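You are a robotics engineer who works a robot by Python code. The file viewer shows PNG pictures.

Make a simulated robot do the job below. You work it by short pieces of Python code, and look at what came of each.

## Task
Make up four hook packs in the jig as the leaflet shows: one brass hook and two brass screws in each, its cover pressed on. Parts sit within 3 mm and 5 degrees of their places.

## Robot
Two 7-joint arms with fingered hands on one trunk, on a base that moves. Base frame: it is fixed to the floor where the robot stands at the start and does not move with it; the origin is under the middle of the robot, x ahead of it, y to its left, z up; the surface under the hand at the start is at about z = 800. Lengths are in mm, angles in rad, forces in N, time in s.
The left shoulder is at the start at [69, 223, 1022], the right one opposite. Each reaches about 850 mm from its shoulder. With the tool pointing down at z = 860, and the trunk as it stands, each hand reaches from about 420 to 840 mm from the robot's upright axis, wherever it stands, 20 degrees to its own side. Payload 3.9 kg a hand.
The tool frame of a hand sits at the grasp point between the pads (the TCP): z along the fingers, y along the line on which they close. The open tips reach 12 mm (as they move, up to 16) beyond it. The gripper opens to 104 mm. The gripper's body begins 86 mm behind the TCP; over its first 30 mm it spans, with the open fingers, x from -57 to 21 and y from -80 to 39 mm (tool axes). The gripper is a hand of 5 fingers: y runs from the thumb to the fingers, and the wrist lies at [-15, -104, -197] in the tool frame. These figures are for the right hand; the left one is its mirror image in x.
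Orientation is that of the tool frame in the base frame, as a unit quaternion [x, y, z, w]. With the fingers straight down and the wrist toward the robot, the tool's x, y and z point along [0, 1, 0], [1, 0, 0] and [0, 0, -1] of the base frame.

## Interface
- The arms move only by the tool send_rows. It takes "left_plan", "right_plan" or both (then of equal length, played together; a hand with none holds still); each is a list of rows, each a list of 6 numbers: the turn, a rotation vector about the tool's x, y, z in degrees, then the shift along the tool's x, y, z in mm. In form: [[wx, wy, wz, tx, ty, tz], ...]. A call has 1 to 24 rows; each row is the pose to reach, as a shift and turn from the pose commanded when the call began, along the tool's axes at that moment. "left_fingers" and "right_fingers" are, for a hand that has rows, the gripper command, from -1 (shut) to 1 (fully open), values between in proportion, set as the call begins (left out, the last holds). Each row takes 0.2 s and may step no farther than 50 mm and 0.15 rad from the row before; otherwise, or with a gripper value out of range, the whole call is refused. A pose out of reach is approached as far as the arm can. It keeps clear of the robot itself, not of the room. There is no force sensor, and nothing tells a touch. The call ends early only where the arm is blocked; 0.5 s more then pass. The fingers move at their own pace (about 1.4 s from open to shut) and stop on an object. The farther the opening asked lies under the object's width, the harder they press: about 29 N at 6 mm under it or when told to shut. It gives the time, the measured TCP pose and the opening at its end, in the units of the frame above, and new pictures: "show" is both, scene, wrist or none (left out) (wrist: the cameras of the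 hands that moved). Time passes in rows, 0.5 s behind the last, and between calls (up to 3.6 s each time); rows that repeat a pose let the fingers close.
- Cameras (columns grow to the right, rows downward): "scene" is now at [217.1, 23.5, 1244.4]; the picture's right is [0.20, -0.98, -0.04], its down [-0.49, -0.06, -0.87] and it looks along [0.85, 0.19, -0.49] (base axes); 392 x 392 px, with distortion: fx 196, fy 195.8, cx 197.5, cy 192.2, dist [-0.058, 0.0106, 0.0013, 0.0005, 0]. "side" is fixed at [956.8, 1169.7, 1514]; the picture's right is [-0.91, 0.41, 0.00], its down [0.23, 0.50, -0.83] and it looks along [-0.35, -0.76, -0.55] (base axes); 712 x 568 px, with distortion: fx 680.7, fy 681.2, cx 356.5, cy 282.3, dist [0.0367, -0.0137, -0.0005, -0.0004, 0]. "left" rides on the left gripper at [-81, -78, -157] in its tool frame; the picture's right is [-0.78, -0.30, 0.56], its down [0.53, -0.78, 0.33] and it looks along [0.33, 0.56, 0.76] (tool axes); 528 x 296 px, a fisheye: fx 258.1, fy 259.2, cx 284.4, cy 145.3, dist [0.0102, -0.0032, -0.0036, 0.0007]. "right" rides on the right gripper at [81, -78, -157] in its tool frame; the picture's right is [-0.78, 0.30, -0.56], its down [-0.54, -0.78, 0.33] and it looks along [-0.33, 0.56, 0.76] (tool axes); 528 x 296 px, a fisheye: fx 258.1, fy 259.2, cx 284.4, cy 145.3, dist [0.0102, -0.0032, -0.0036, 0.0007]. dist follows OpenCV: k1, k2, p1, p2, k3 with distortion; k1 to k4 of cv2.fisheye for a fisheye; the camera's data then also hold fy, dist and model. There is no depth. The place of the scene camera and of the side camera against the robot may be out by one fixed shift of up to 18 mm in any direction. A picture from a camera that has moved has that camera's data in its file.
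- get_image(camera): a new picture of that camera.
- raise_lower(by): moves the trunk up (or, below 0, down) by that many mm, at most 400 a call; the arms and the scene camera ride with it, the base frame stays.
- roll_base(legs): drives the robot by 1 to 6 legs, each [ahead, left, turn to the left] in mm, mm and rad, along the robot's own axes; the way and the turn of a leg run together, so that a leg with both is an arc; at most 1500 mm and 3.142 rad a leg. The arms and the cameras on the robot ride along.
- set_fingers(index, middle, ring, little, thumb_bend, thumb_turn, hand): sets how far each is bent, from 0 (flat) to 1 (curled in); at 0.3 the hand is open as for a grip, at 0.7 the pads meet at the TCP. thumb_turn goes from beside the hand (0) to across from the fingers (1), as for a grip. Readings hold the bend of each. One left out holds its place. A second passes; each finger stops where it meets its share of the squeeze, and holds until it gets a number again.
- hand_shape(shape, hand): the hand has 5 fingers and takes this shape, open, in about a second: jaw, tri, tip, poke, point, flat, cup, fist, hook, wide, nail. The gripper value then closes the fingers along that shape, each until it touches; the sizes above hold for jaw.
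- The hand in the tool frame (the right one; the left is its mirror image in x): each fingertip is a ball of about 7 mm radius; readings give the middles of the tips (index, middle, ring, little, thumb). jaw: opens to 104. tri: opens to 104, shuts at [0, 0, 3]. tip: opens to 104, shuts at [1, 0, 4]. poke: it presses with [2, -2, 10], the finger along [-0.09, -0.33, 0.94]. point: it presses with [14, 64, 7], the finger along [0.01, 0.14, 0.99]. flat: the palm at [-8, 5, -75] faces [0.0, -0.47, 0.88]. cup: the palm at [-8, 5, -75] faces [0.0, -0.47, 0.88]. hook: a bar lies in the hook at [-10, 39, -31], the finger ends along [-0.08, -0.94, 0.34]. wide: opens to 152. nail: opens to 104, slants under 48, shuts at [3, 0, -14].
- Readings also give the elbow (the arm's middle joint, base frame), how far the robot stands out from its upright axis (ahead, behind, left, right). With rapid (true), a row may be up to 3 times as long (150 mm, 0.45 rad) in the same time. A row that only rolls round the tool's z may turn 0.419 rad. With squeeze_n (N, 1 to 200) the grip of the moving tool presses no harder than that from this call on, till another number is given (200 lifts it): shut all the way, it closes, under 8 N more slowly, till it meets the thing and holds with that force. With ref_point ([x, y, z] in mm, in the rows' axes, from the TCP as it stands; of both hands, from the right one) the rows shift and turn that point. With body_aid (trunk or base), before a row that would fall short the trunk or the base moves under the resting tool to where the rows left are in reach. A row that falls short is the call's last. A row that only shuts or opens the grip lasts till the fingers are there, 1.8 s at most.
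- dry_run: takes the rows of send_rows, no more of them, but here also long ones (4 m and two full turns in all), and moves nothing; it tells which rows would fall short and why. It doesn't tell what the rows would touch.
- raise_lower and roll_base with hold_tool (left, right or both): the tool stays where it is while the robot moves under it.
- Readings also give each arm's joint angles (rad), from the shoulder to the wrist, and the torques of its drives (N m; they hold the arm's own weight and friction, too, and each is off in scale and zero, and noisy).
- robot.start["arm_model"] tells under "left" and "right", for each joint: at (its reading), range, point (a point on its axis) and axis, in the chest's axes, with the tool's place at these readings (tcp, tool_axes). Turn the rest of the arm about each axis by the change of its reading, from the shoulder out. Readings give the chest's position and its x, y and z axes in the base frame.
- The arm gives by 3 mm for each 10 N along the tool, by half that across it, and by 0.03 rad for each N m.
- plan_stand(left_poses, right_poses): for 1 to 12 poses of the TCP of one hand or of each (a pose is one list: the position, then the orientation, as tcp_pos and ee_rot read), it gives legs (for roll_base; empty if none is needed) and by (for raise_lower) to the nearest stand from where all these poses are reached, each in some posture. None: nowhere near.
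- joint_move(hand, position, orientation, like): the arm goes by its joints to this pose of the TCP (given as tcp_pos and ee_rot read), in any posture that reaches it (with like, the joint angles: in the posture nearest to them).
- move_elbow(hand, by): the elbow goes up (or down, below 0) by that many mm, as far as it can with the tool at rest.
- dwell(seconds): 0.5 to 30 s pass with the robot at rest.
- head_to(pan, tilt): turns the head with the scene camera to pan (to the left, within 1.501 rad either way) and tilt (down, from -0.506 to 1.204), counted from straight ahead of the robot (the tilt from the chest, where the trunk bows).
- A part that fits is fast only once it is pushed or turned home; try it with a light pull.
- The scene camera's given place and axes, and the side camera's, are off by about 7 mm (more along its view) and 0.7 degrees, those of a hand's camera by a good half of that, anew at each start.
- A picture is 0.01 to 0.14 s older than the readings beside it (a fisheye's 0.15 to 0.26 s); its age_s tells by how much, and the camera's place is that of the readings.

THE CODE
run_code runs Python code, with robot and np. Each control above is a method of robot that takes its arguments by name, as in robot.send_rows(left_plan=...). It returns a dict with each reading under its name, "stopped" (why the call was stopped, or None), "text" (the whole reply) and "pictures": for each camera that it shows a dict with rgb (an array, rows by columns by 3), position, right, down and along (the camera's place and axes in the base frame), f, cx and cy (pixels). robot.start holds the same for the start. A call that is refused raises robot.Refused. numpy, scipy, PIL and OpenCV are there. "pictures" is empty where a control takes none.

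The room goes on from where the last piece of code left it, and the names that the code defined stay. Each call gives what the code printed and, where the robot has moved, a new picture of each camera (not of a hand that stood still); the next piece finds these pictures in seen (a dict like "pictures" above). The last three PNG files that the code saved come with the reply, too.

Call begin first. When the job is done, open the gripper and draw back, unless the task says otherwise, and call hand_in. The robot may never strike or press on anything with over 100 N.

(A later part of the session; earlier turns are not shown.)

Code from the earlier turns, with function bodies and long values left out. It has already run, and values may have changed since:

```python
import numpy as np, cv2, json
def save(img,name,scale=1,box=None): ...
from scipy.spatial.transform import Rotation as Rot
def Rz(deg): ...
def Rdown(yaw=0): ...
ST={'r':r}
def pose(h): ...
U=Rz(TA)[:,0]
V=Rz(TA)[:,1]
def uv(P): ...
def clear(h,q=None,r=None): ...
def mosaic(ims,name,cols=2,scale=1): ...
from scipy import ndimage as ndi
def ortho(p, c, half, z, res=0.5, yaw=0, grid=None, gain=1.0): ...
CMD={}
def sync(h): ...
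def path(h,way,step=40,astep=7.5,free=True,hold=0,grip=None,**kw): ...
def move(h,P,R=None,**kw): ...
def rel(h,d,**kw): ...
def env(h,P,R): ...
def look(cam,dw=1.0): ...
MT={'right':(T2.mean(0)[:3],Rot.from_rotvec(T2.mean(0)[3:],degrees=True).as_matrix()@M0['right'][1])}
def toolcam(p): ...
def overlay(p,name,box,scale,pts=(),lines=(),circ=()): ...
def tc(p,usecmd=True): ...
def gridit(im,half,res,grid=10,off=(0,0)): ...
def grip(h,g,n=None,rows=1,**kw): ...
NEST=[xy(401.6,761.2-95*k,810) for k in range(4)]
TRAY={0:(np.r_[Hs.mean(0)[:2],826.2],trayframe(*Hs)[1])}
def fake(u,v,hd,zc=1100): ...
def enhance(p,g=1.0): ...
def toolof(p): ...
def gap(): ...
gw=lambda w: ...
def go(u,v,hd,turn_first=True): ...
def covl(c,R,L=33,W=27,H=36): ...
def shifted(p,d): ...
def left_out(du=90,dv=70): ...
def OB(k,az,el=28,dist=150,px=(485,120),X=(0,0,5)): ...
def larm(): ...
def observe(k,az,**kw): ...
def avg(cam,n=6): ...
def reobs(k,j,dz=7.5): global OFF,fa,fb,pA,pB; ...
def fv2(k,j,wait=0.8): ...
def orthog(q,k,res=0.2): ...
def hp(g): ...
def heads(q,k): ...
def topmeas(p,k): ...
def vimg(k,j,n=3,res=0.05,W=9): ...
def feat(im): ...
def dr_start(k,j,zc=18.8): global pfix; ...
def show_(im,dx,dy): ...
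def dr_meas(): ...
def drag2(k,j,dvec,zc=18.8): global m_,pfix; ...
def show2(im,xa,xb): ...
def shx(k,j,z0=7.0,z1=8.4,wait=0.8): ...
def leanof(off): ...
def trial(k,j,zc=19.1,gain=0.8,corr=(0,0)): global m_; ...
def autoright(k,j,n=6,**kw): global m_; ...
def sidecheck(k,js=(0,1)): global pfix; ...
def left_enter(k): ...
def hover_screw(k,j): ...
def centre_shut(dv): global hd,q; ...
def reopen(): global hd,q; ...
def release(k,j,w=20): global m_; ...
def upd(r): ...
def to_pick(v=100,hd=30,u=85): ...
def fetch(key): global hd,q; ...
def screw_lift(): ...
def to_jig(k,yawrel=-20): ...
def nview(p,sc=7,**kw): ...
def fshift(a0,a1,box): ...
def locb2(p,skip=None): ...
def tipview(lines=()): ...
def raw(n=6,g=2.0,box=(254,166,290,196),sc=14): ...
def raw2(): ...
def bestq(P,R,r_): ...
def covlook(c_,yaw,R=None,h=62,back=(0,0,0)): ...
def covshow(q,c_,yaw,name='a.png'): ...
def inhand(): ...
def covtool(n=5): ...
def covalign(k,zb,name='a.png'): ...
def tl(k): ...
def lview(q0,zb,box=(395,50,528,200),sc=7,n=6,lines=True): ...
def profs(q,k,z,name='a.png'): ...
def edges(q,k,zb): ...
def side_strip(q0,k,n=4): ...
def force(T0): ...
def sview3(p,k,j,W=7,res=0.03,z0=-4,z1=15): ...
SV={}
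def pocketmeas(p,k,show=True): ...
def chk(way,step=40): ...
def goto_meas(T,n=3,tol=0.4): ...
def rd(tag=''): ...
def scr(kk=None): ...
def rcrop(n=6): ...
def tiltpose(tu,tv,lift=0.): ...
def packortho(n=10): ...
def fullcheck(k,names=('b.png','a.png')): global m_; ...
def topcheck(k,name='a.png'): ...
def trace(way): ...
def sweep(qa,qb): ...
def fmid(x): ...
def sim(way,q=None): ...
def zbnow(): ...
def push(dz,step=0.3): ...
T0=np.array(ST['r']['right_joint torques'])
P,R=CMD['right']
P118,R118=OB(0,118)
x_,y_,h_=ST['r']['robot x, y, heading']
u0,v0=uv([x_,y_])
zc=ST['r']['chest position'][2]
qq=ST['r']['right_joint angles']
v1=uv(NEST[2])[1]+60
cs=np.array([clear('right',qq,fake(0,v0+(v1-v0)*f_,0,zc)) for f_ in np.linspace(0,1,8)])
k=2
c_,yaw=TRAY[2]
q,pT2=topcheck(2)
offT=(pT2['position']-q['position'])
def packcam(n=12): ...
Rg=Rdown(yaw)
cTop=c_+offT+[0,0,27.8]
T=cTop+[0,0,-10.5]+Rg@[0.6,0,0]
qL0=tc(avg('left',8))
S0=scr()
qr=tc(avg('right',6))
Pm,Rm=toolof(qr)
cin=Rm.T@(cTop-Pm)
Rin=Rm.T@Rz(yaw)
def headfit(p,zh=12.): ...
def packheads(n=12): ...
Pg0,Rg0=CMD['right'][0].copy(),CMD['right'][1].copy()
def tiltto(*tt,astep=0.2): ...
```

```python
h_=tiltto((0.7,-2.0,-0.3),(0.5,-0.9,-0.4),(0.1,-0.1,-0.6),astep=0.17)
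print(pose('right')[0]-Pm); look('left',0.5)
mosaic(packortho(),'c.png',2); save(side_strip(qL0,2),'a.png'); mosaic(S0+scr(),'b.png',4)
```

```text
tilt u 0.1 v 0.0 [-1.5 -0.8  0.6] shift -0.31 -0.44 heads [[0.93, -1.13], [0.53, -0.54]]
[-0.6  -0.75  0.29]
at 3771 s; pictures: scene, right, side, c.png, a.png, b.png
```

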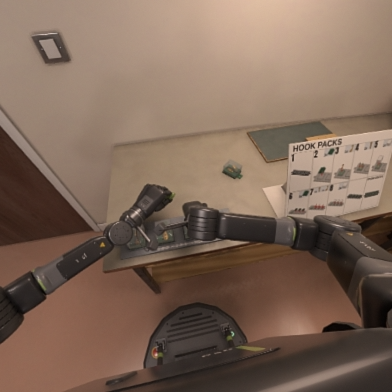

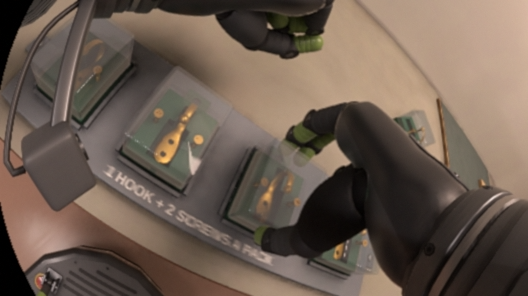

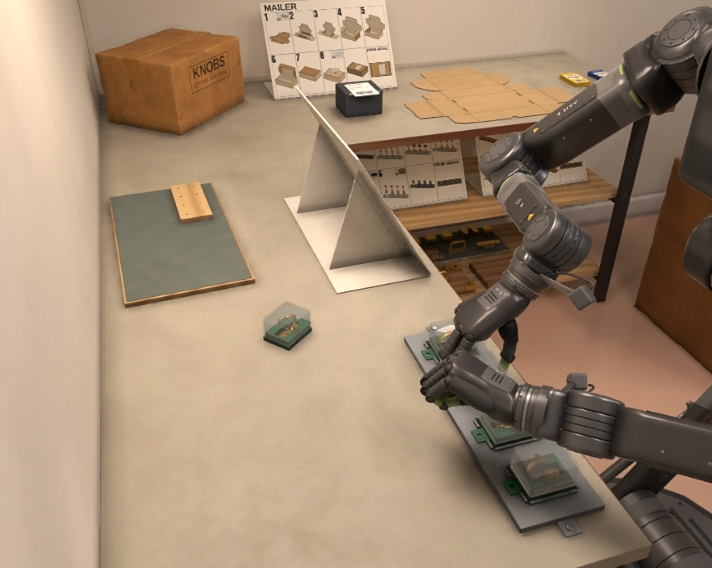

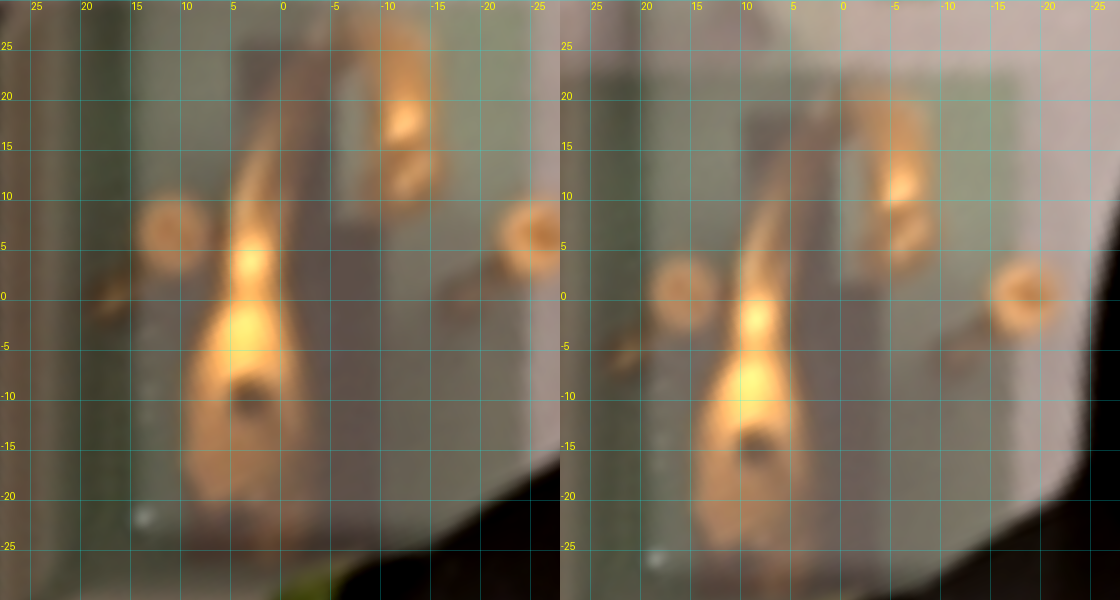

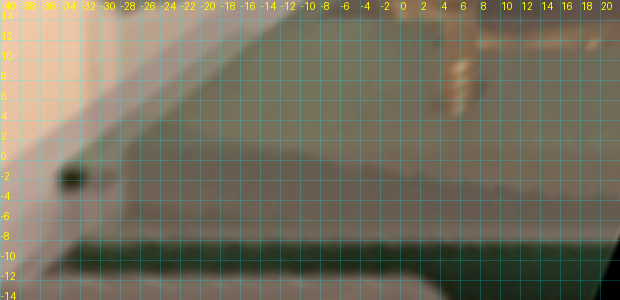

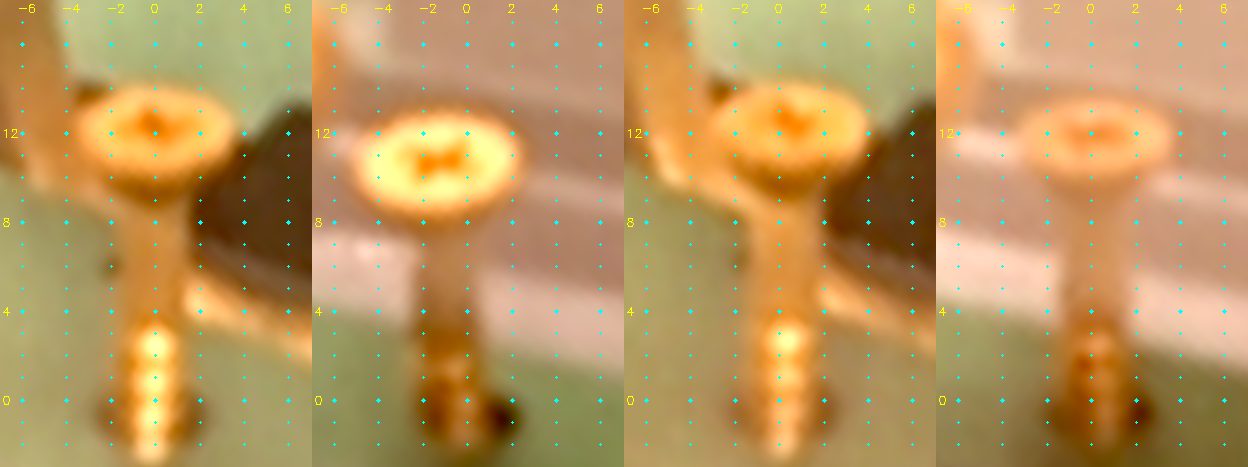

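```python
push(-0.7,0.1); look('right',0.6); packheads(); print(pose('right')[0]-Pm,pose('right')[0]-CMD['right'][0]); st=[side_strip(qL0,2)]
for n_ in (8,5,3,2,1): upd(robot.send_rows(right_plan=[[0.]*6]*3,squeeze_n=n_))
h_=packheads()
if np.abs(h_).max()<1.5:
    grip('right',gw(84),rows=6); st.append(side_strip(qL0,2)); packheads()
    rel('right',[0,0,42],step=5)
    look('left',0.5); SV[(2,118)]=tc(avg('left',10)); mosaic([sview3(SV[(2,118)],2,j_,z1=16,z0=-4) for j_ in (0,1)],'b.png',2)
    left_out(du=40,dv=90); print(pose('left')[0],ST['r']['left_joint angles']); assert pose('left')[0][2]>970
    q,pT2=topcheck(2); print(headfit(q))
mosaic(st,'c.png',2)
```

```text
shift 0.00 -0.72 heads [[0.83, -0.99], [0.32, -0.44]]
[-0.1  -1.85 -0.61] [-1.04 -1.94  0.39]
shift -0.09 -0.64 heads [[0.92, -1.04], [0.43, -0.73]]
shift 0.77 -1.19 heads [[0.54, -0.88], [0.06, -0.52]]
path gap 54 lclear 24 table 62
gap 81 tclear 260 lclear 156
[ 645.4  650.8 1003.9] [0.979, 0.845, -1.326, 1.716, -1.091, -0.115, 2.051]
pocket far 8.67 near -25.71 left 9.33 right -10.37 heads [[0.78, -1.55, 8.26], [0.54, -0.65, 8.12]] cam uv [ -0.7  -0.4 221.3]
[[ 0.76 -1.43]
 [ 0.52 -0.51]]
at 3788 s; pictures: scene, right, left, side, b.png, a.png, c.png
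```

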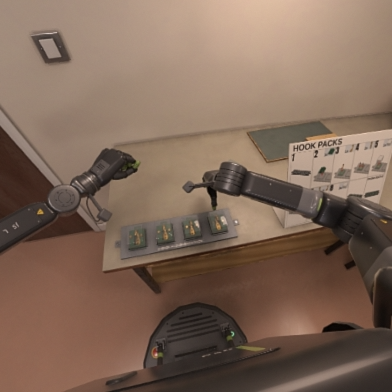

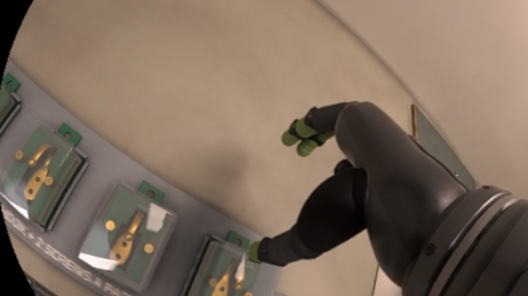

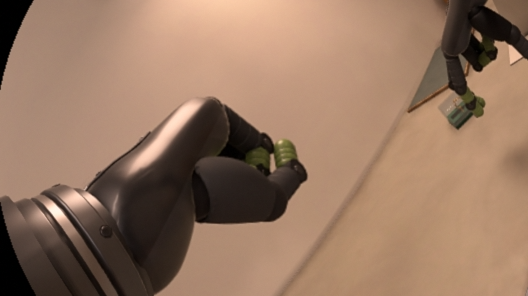

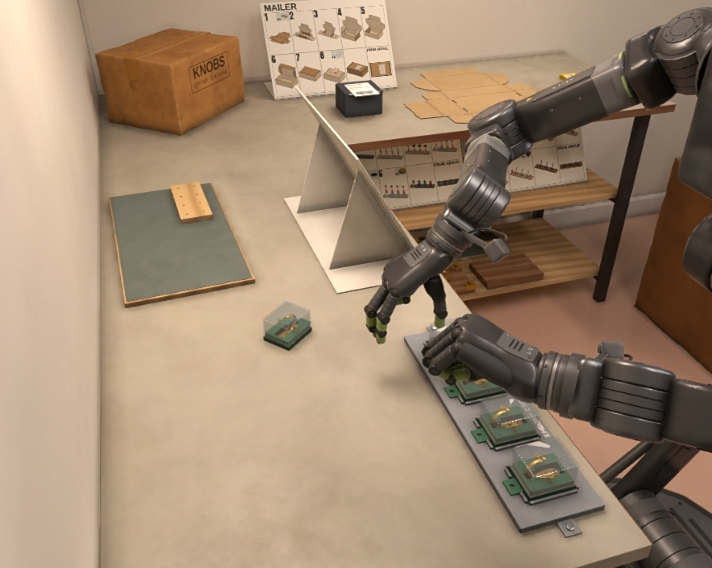

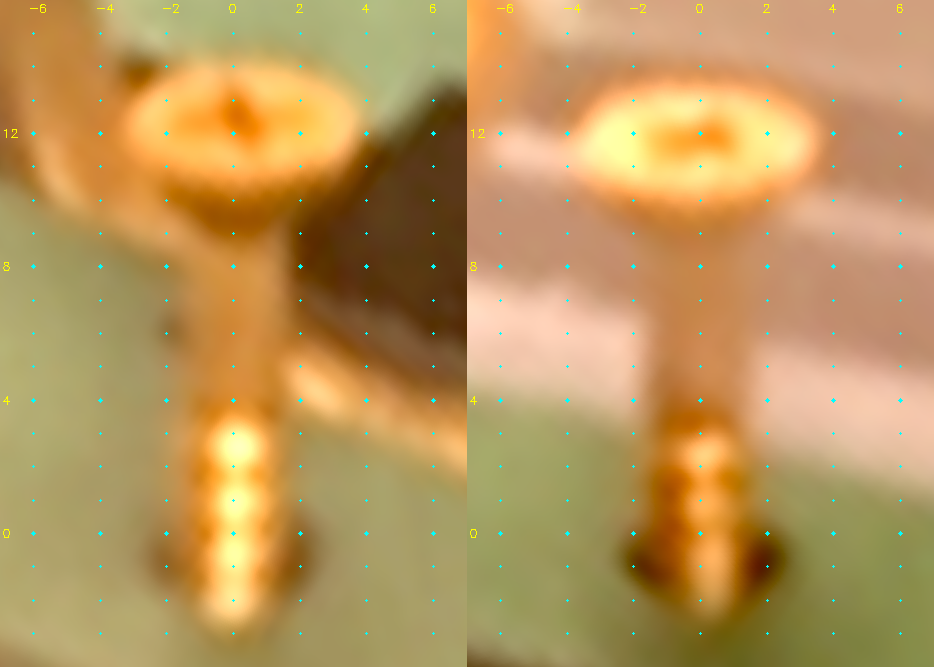

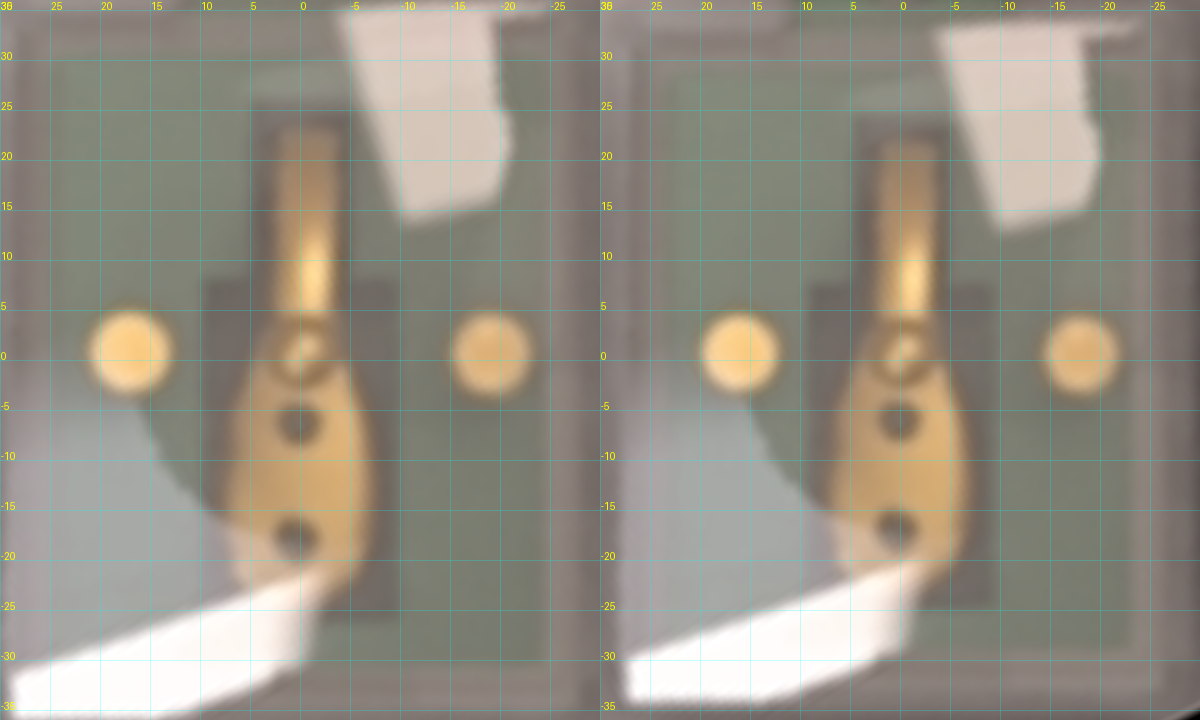

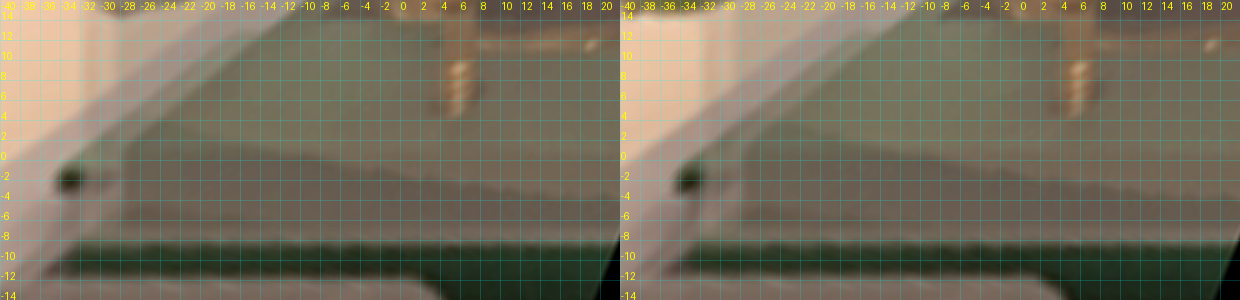

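```python
sync('left'); P118,R118=OB(2,118); path('left',[(P118+V*130+U*20+[0,0,210],R118)],step=20,astep=5); print(pose('left')[0],ST['r']['left_joint angles'])
k=3; c_,yaw=TRAY[3]; R=Rdown(yaw); P=c_+[0,0,56+165.6]-R@MT['right'][0]
lo,em=chk([(P,R)]); assert lo[:3].min()>100 and lo[3]>50 and em<0.01
q,pT3=topcheck(3); print(headfit(q),clear('right'))
```

```text
[ 628.2  695.5 1084.1] [1.25, 1.052, -1.48, 1.894, -0.85, -0.094, 2.016]
path clear/env [266. 159. 124.  73. 365.  69.] ikerr 0.000
pocket far 7.98 near -26.34 left 9.23 right -10.55 heads [[-1.56, -0.34, 8.09], [-1.46, 0.47, 7.8]] cam uv [ -0.4   0.5 221.3]
[[-1.51 -0.39]
 [-1.47  0.52]] [302. 163. 125.]
at 3791 s; pictures: scene, right, left, side, a.png
```

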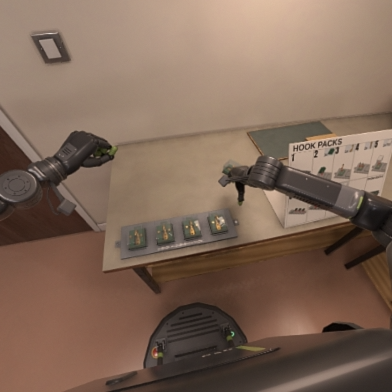

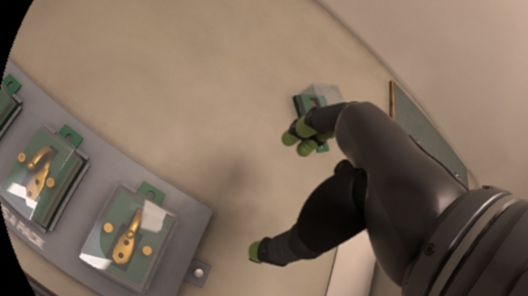

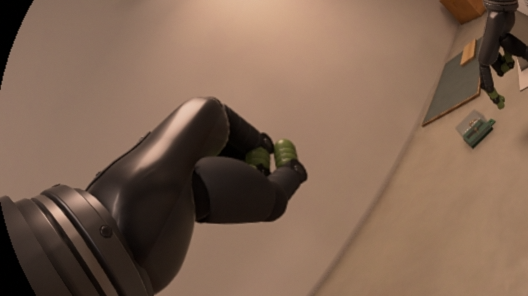

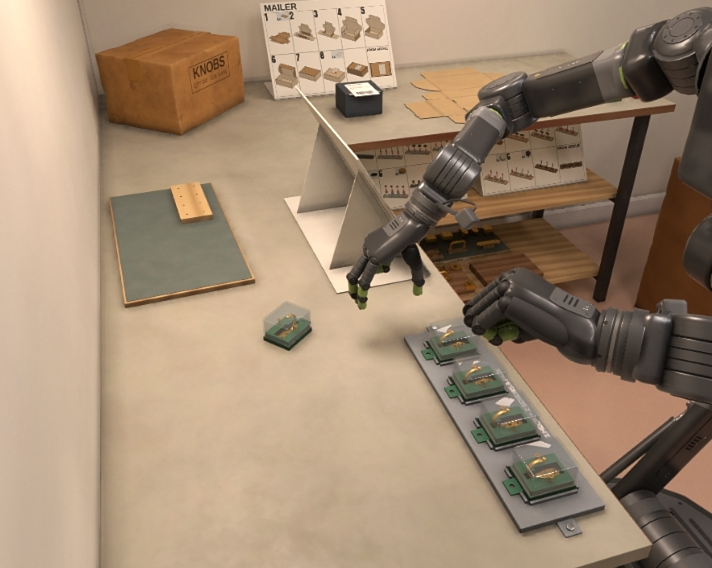

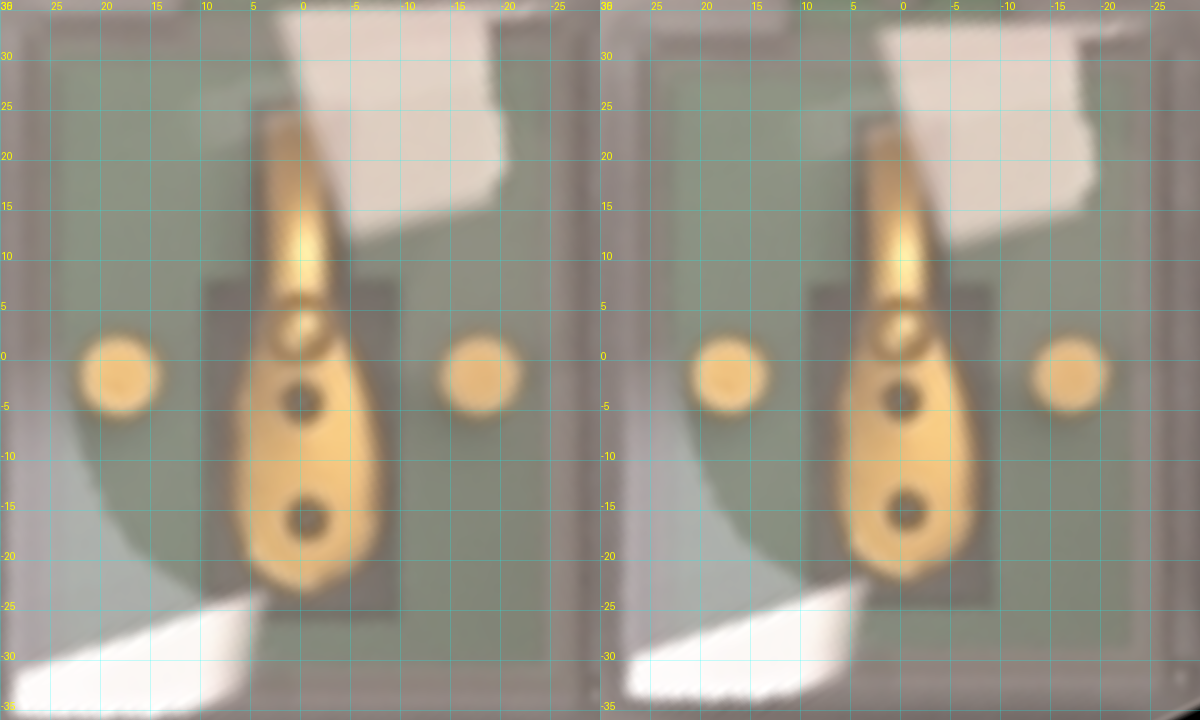

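```python
offT=(pT3['position']-q['position']); print('offT',offT)
P,R=CMD['right']; move('right',P+V*80-U*40+[0,0,60],R,step=20)
x_,y_,h_=ST['r']['robot x, y, heading']; u0,v0=uv([x_,y_]); zc=ST['r']['chest position'][2]; v1=uv(NEST[3])[1]+60
if ST['r']['right_elbow'][2]<1100: upd(robot.move_elbow(hand='right',by=float(1120-ST['r']['right_elbow'][2])))
qq=ST['r']['right_joint angles']
cs=np.array([clear('right',qq,fake(0,v0+(v1-v0)*f_,0,zc)) for f_ in np.linspace(0,1,8)]); print('drive clearance',cs.min(0),ST['r']['right_elbow'],env('right',CMD['right'][0]+V*(v1-v0),CMD['right'][1]))
assert cs.min()>100
go(0,v1,0); print(clear('right'),ST['r']['right_elbow'],gap())
q,pT3=topcheck(3); offT=(pT3['position']-q['position']); print('offT',offT,headfit(q))
Rg=Rdown(yaw); cTop=c_+offT+[0,0,27.8]; T=cTop+[0,0,-10.5]+Rg@[0.6,0,0]
grip('right',gw(80),n=8)
path('right',[(T+[0,0,45],Rg)],step=15); goto_meas(T+[0,0,45],1)
left_enter(3); observe(3,118)
qL0=tc(avg('left',8)); S0=scr()
rel('right',[0,0,-45],step=5)
for it in range(4):
    upd(robot.dwell(seconds=0.5)); e=pose('right')[0]-T; print('err',e)
    if np.abs(e).max()<0.9 or it==3: break
    rel('right',-e*0.5)
qr=tc(avg('right',6)); Pm,Rm=toolof(qr); cin=Rm.T@(cTop-Pm); Rin=Rm.T@Rz(yaw); print(cin,clear('right'))
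H0=packheads()
mosaic([overlay(enhance(qr),None,(215,120,340,255),6,lines=covl(cTop,Rz(yaw),32.5,26)),side_strip(qL0,3)],'a.png',2)
```

```text
offT [-0.26 -0.63  0.  ]
drive clearance [269. 196. 112.] [229.6, 160.8, 1126.3] [ 61. 405. 129.]
[270. 197. 112.] [224.0, 64.3, 1123.8] 209.5514853447972
pocket far 7.57 near -26.77 left 9.96 right -9.76 heads [[-1.43, -0.35, 7.97], [-1.35, 0.41, 7.89]] cam uv [  0.8   0.3 221.3]
offT [-0.58  0.17  0.  ] [[-1.4  -0.39]
 [-1.36  0.45]]
err [-0.13  0.06  0.4 ]
path gap 136 lclear 230 table 265
gap 172 tclear 342 lclear 236
left joints [1.005, 1.016, -1.114, 1.724, -0.892, 0.152, 1.965]
flipped to [1.635, 1.019, -1.983, 1.714, 1.281, 0.293, 0.054]
left elbow up 1178.2
obs 118 gap 45 arm 22 tclear 131
err [-0.93 -2.14  0.2 ]
err [-0.23 -1.34 -0.4 ]
err [0.47 2.06 1.1 ]
err [-0.93  1.46 -0.7 ]
[ -1.36   1.25 -10.83] [219. 199. 217.]
shift 0.29 0.06 heads [[-1.44, -0.12], [-1.63, 0.68]]
at 3819 s; pictures: scene, right, left, side, a.png
```

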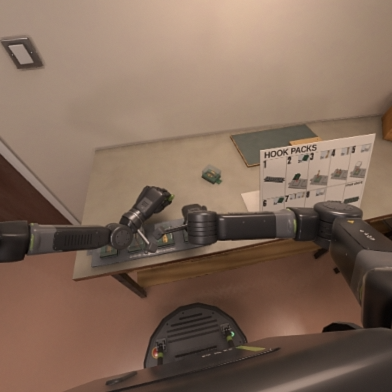

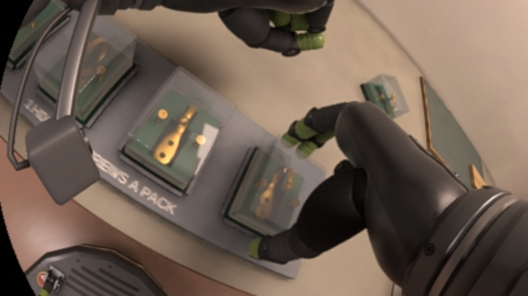

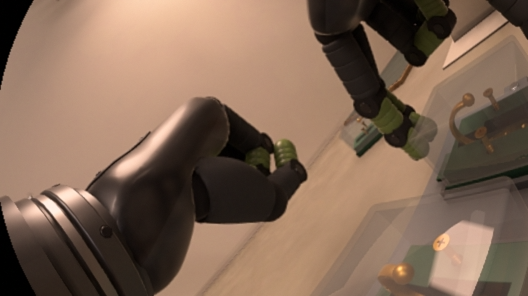

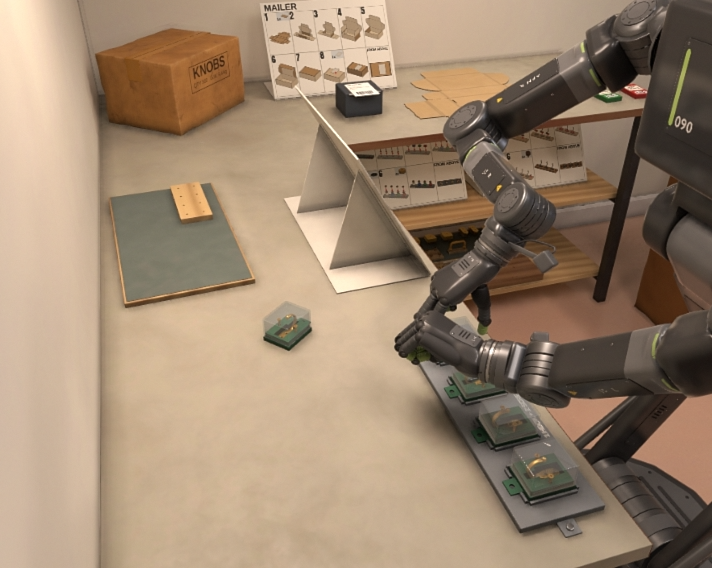

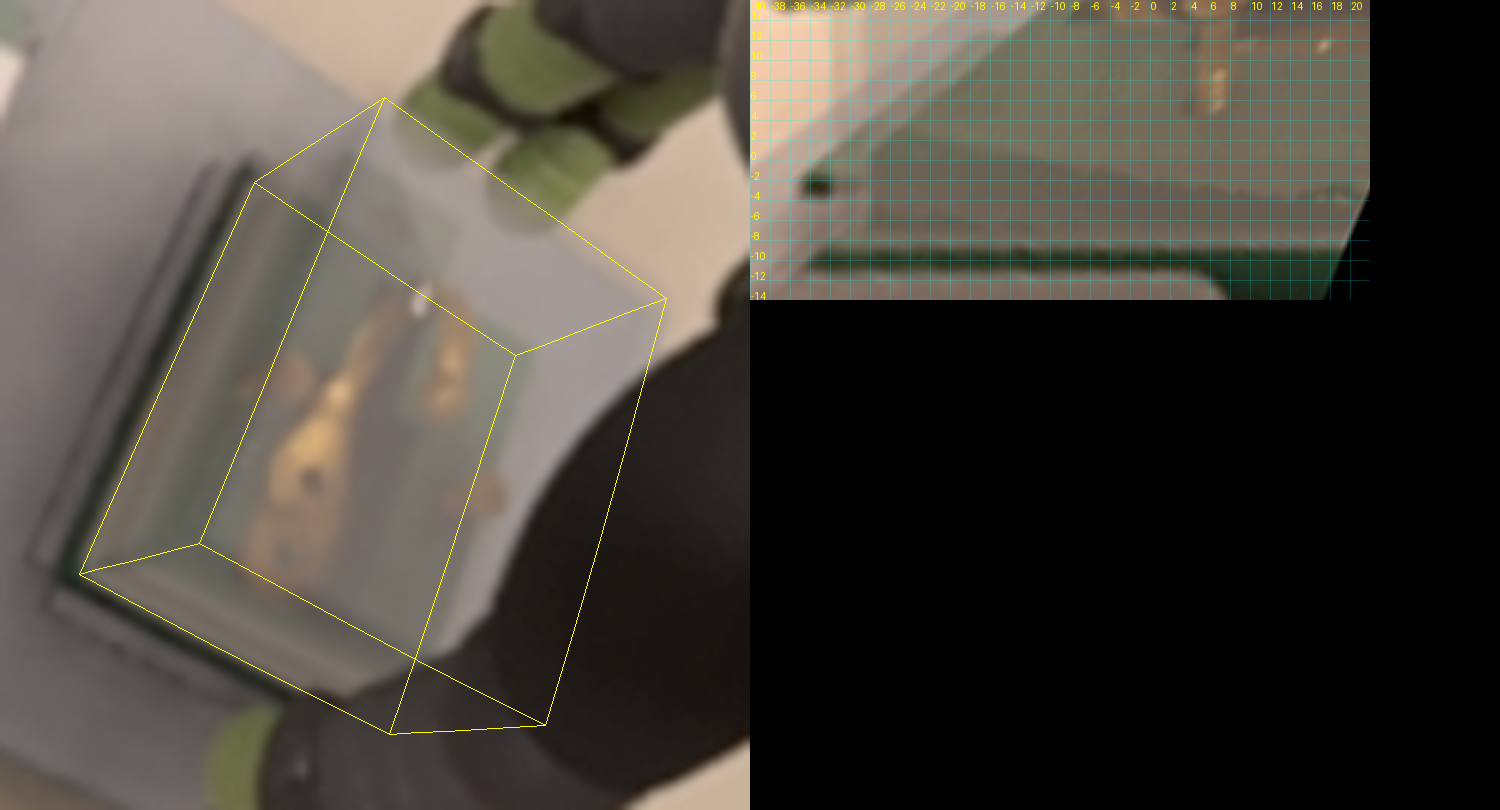

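```python
for w_ in (76,72.6,69.2,65.8,62.4,59,55.6): grip('right',gw(w_),n=3,rows=3)
for n_ in (5,8,11): upd(robot.send_rows(right_plan=[[0.]*6]*3,squeeze_n=n_))
print(ST['r']['right_gripper_width']); look('right',0.5); packheads()
Pg0,Rg0=CMD['right'][0].copy(),CMD['right'][1].copy(); Pm=pose('right')[0].copy()
for tu in (2.6,3.3,4.0,4.6):
    h_=tiltto((tu,0.01,-0.6))
    if h_[:,0].min()>-0.3: break
mosaic(packortho(),'c.png',2); save(side_strip(qL0,3),'a.png')
```

```text
60.8
shift -0.58 -0.11 heads [[-1.67, -0.15], [-1.65, 0.41]]
tilt u 2.5 v -0.1 [-0.2  1.1  0.4] shift -0.22 -0.48 heads [[-2.52, 2.03], [-2.08, 1.02]]
tilt u 3.2 v -0.2 [-1.8  0.9  1. ] shift -1.19 -0.17 heads [[-1.5, 1.84], [-1.22, 0.96]]
tilt u 3.6 v -0.3 [0.4 1.7 0.4] shift -0.83 -0.93 heads [[-2.41, 1.81], [0.5, 0.99]]
tilt u 4.3 v 0.1 [-1.4  0.7  0.4] shift -1.02 -0.44 heads [[-2.37, 1.86], [0.25, 0.88]]
at 3837 s; pictures: scene, right, side, c.png, a.png
```

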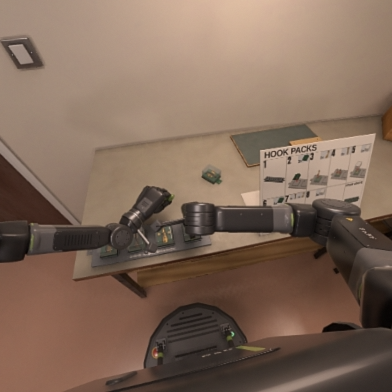

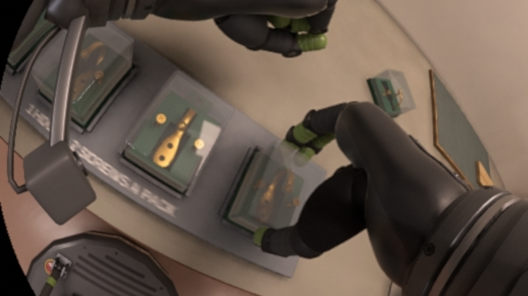

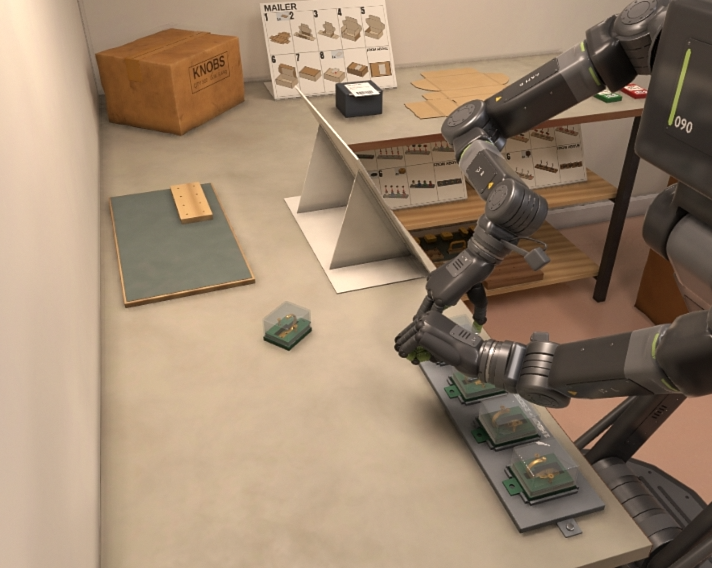

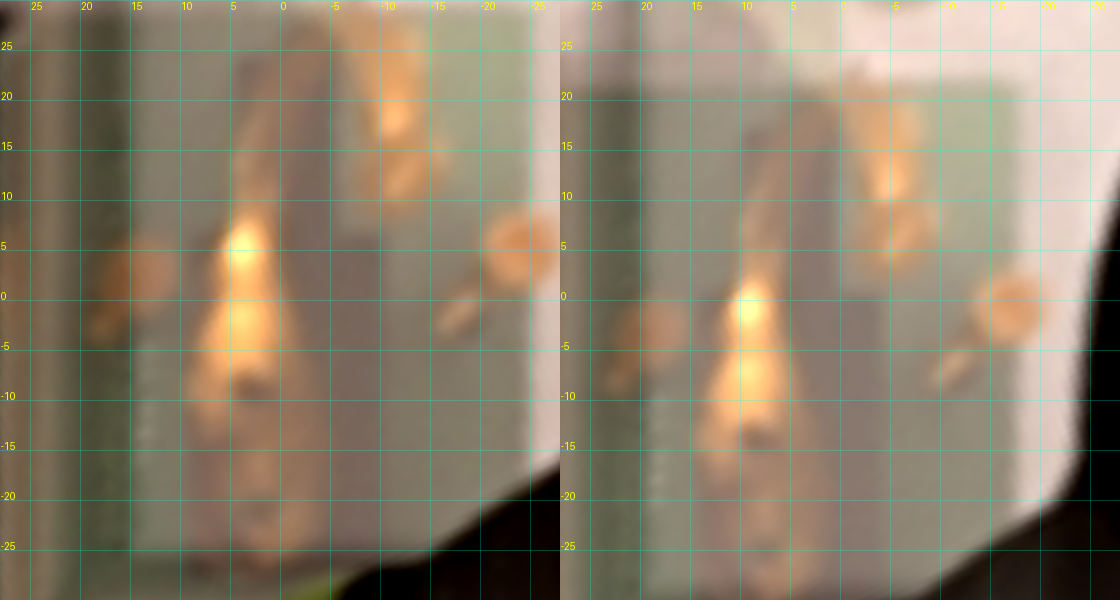

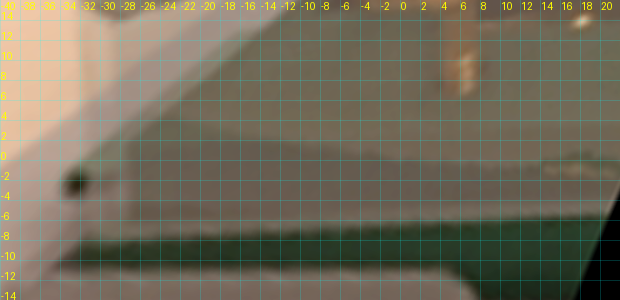

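```python
for tt in ((3.8,-1.6,-0.5),(3.5,-3.0,-0.4)):
    h_=tiltto(tt)
mosaic(packortho(),'c.png',2); save(side_strip(qL0,3),'a.png'); mosaic(scr(),'b.png',2)
```

```text
tilt u 3.7 v -1.4 [ 0.1  0.8 -0.5] shift -1.37 -0.52 heads [[0.11, 1.82], [0.68, -0.05]]
tilt u 3.5 v -2.9 [-0.3 -0.3  0.2] shift -1.43 -0.64 heads [[0.18, 2.09], [0.6, -0.24]]
at 3842 s; pictures: scene, right, side, c.png, a.png, b.png
```

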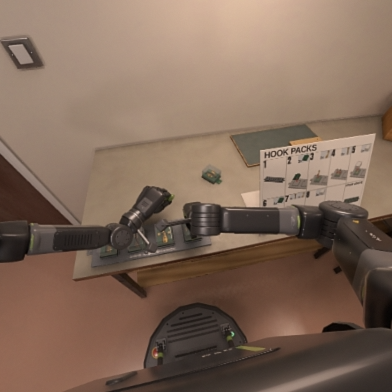

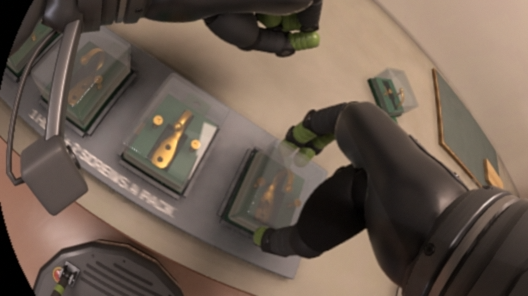

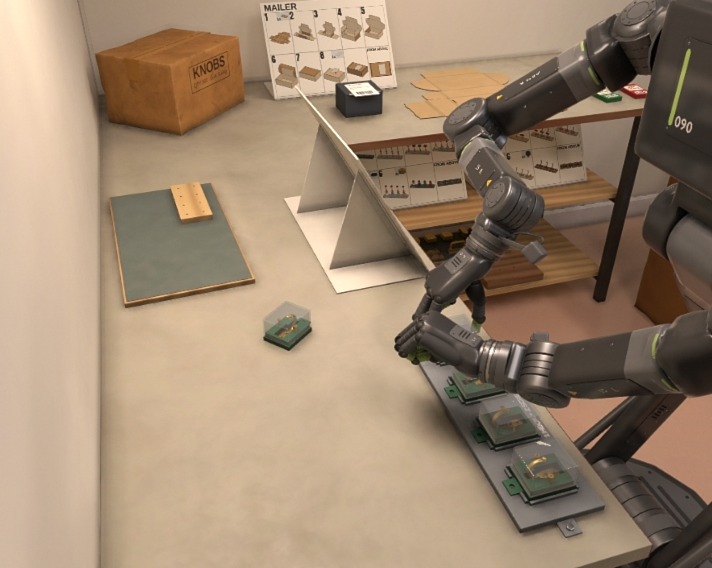

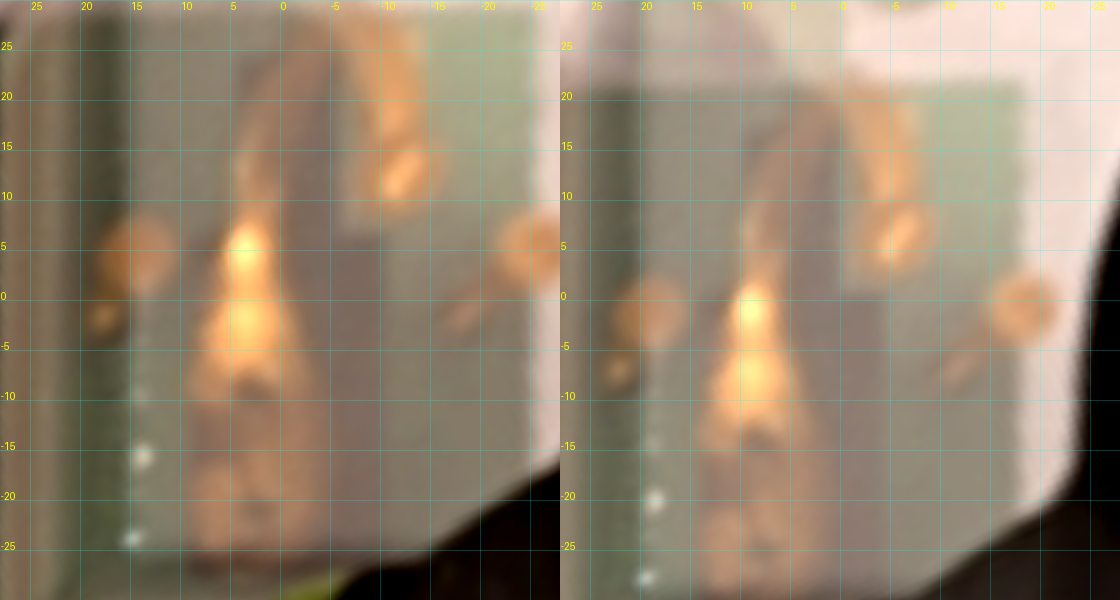

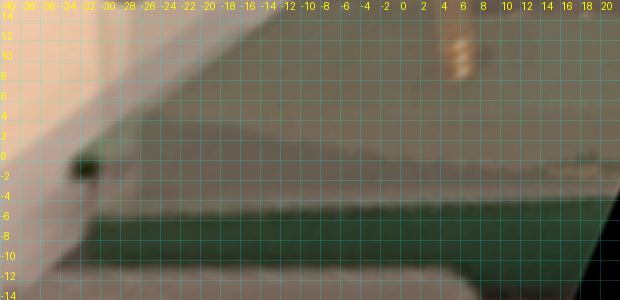

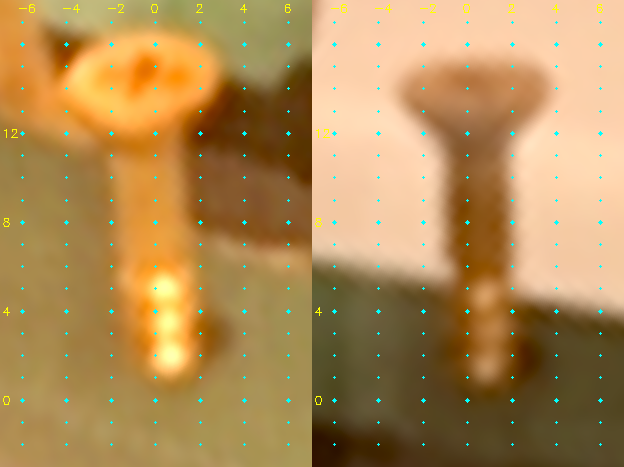

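```python
h_=tiltto((2.0,-4.0,-0.3),(0.8,-4.6,-0.3))
if h_[0,1]>0.8: h_=tiltto((0.6,-5.1,-0.3))
mosaic(packortho(),'c.png',2); save(side_strip(qL0,3),'a.png')
```

```text
tilt u 0.7 v -4.3 [-0.6  0.1  0.8] shift -0.66 -1.37 heads [[-0.26, 2.82], [0.9, -1.16]]
tilt u 0.7 v -4.9 [-0.4  0.3  0.8] shift 0.61 -1.43 heads [[-1.51, 2.82], [-0.37, -1.13]]
at 3848 s; pictures: scene, side, c.png, a.png
```

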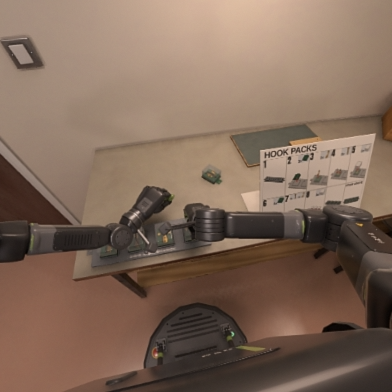

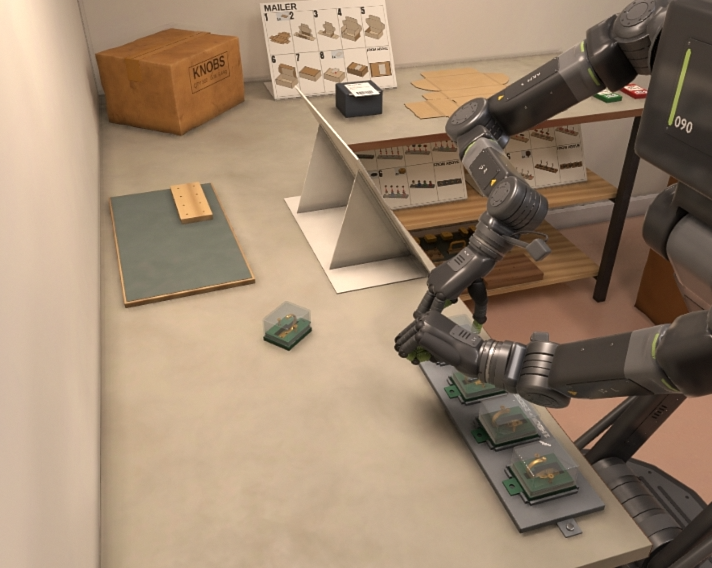

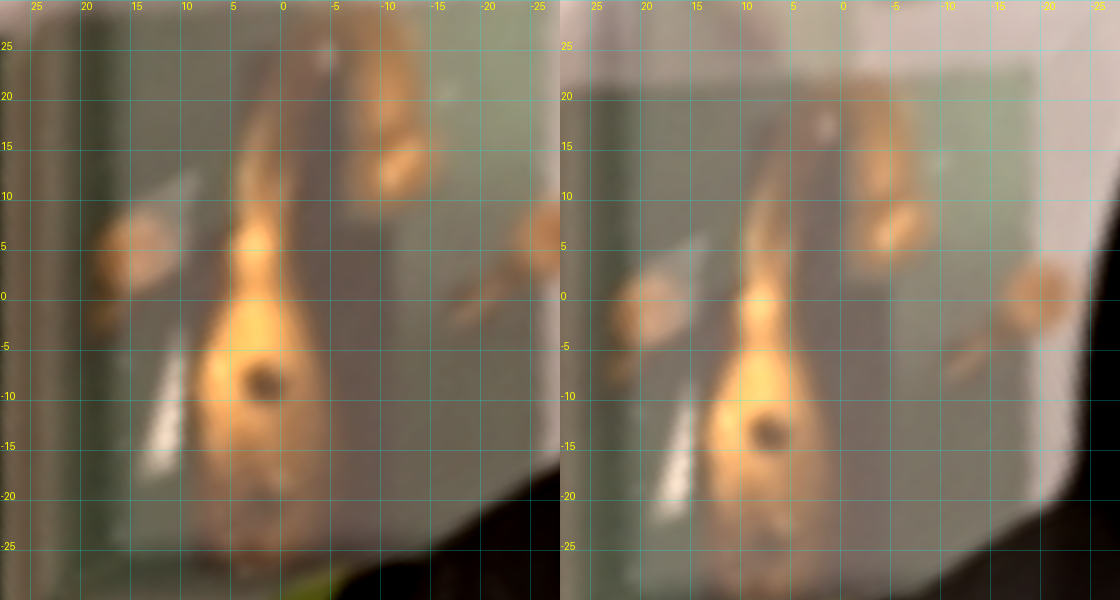

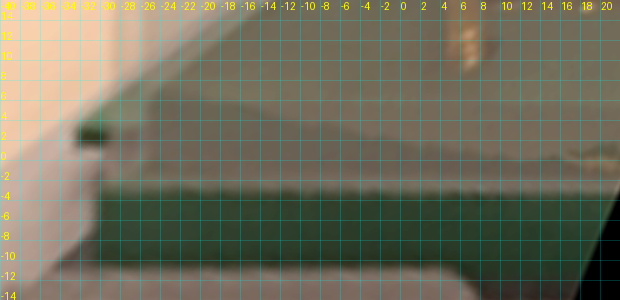

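```python
qr=tc(avg('right',8)); ql=dict(qL0); ql['rgb']=avg('left',8)['rgb']
im1=gridit(ortho(enhance(qr),c_+offT,(48,44),c_[2]-13.3,0.13,yaw),(48,44),0.13,5)
im2=overlay(enhance(ql),None,(400,40,528,210),5,lines=[])
mosaic([im1,im2],'a.png',2); print(pose('right')[0]-Pm,np.degrees(Rz(yaw).T@Rot.from_matrix(pose('right')[1]@Rg0.T).as_rotvec()),ST['r']['right_gripper_width'])
c3=c_; im3=gridit(ortho(enhance(SV[(3,'top')]),c_+offT,(48,44),c_[2]-13.3,0.13,yaw),(48,44),0.13,5); save(im3,'b.png')
```

```text
[ 0.2 -2.3  2.5] [ 4.88  0.68 -0.37] 61.2
at 3848 s; pictures: a.png, b.png
```

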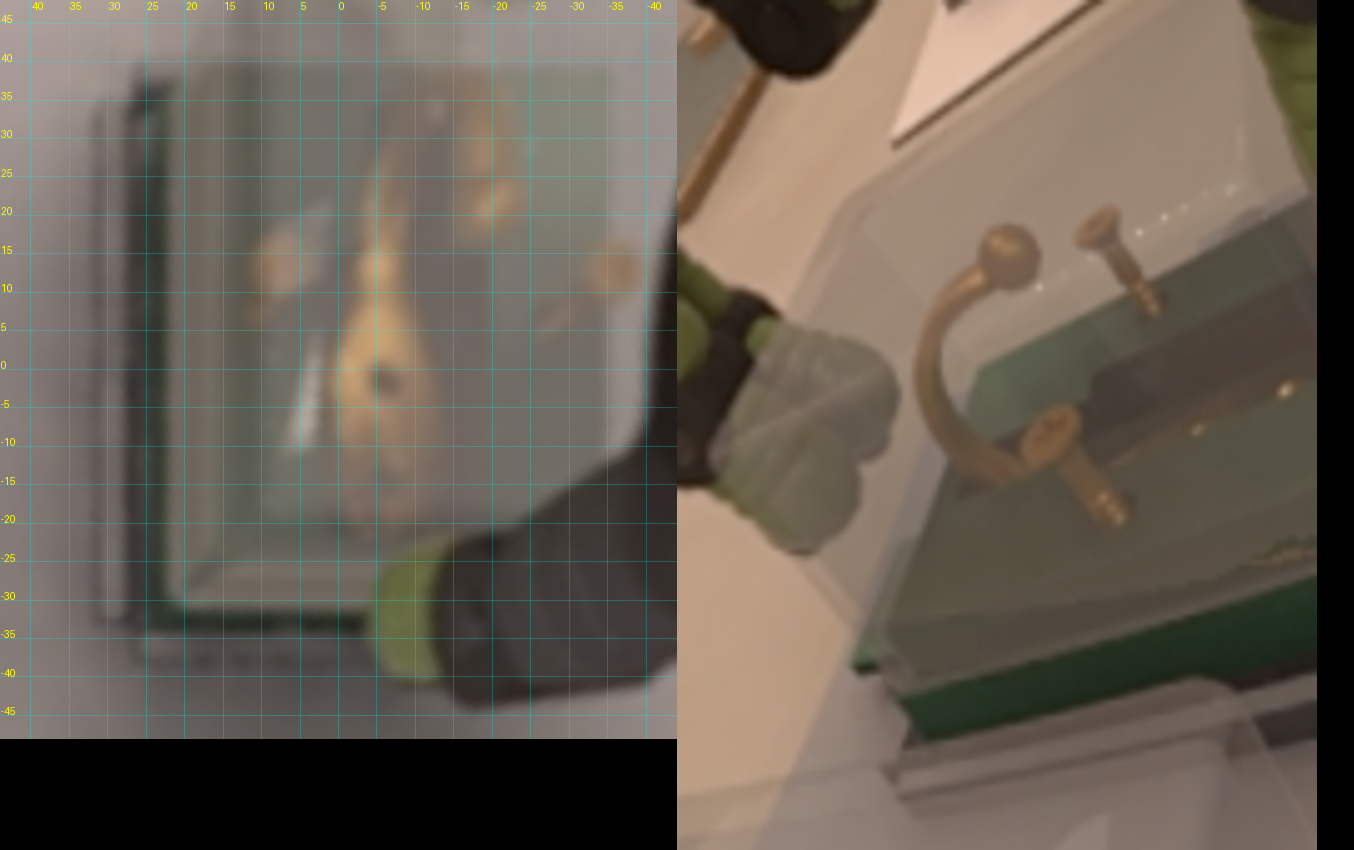

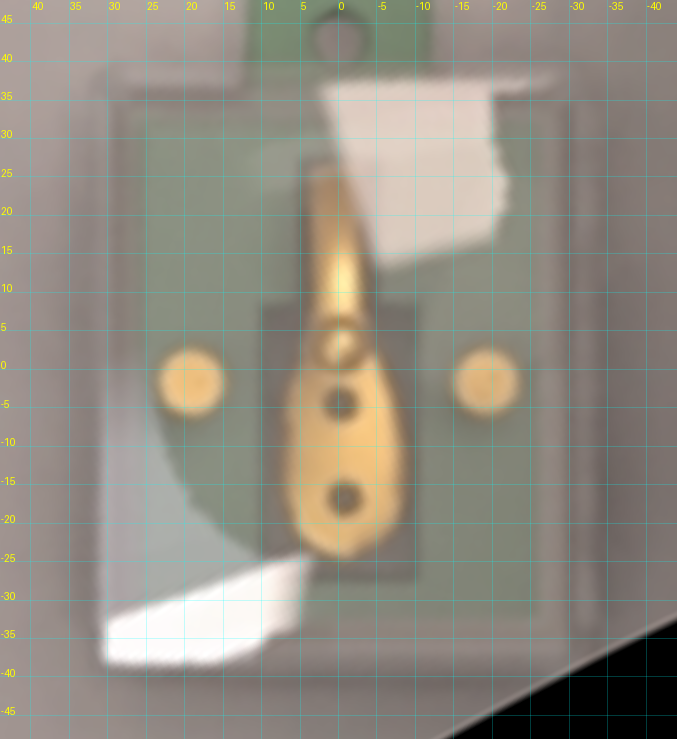

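```python
mosaic(S0+scr(),'b.png',4); print(force(T0))
```

```text
[ 1.8  -1.39 -1.01]
at 3848 s; pictures: b.png
```

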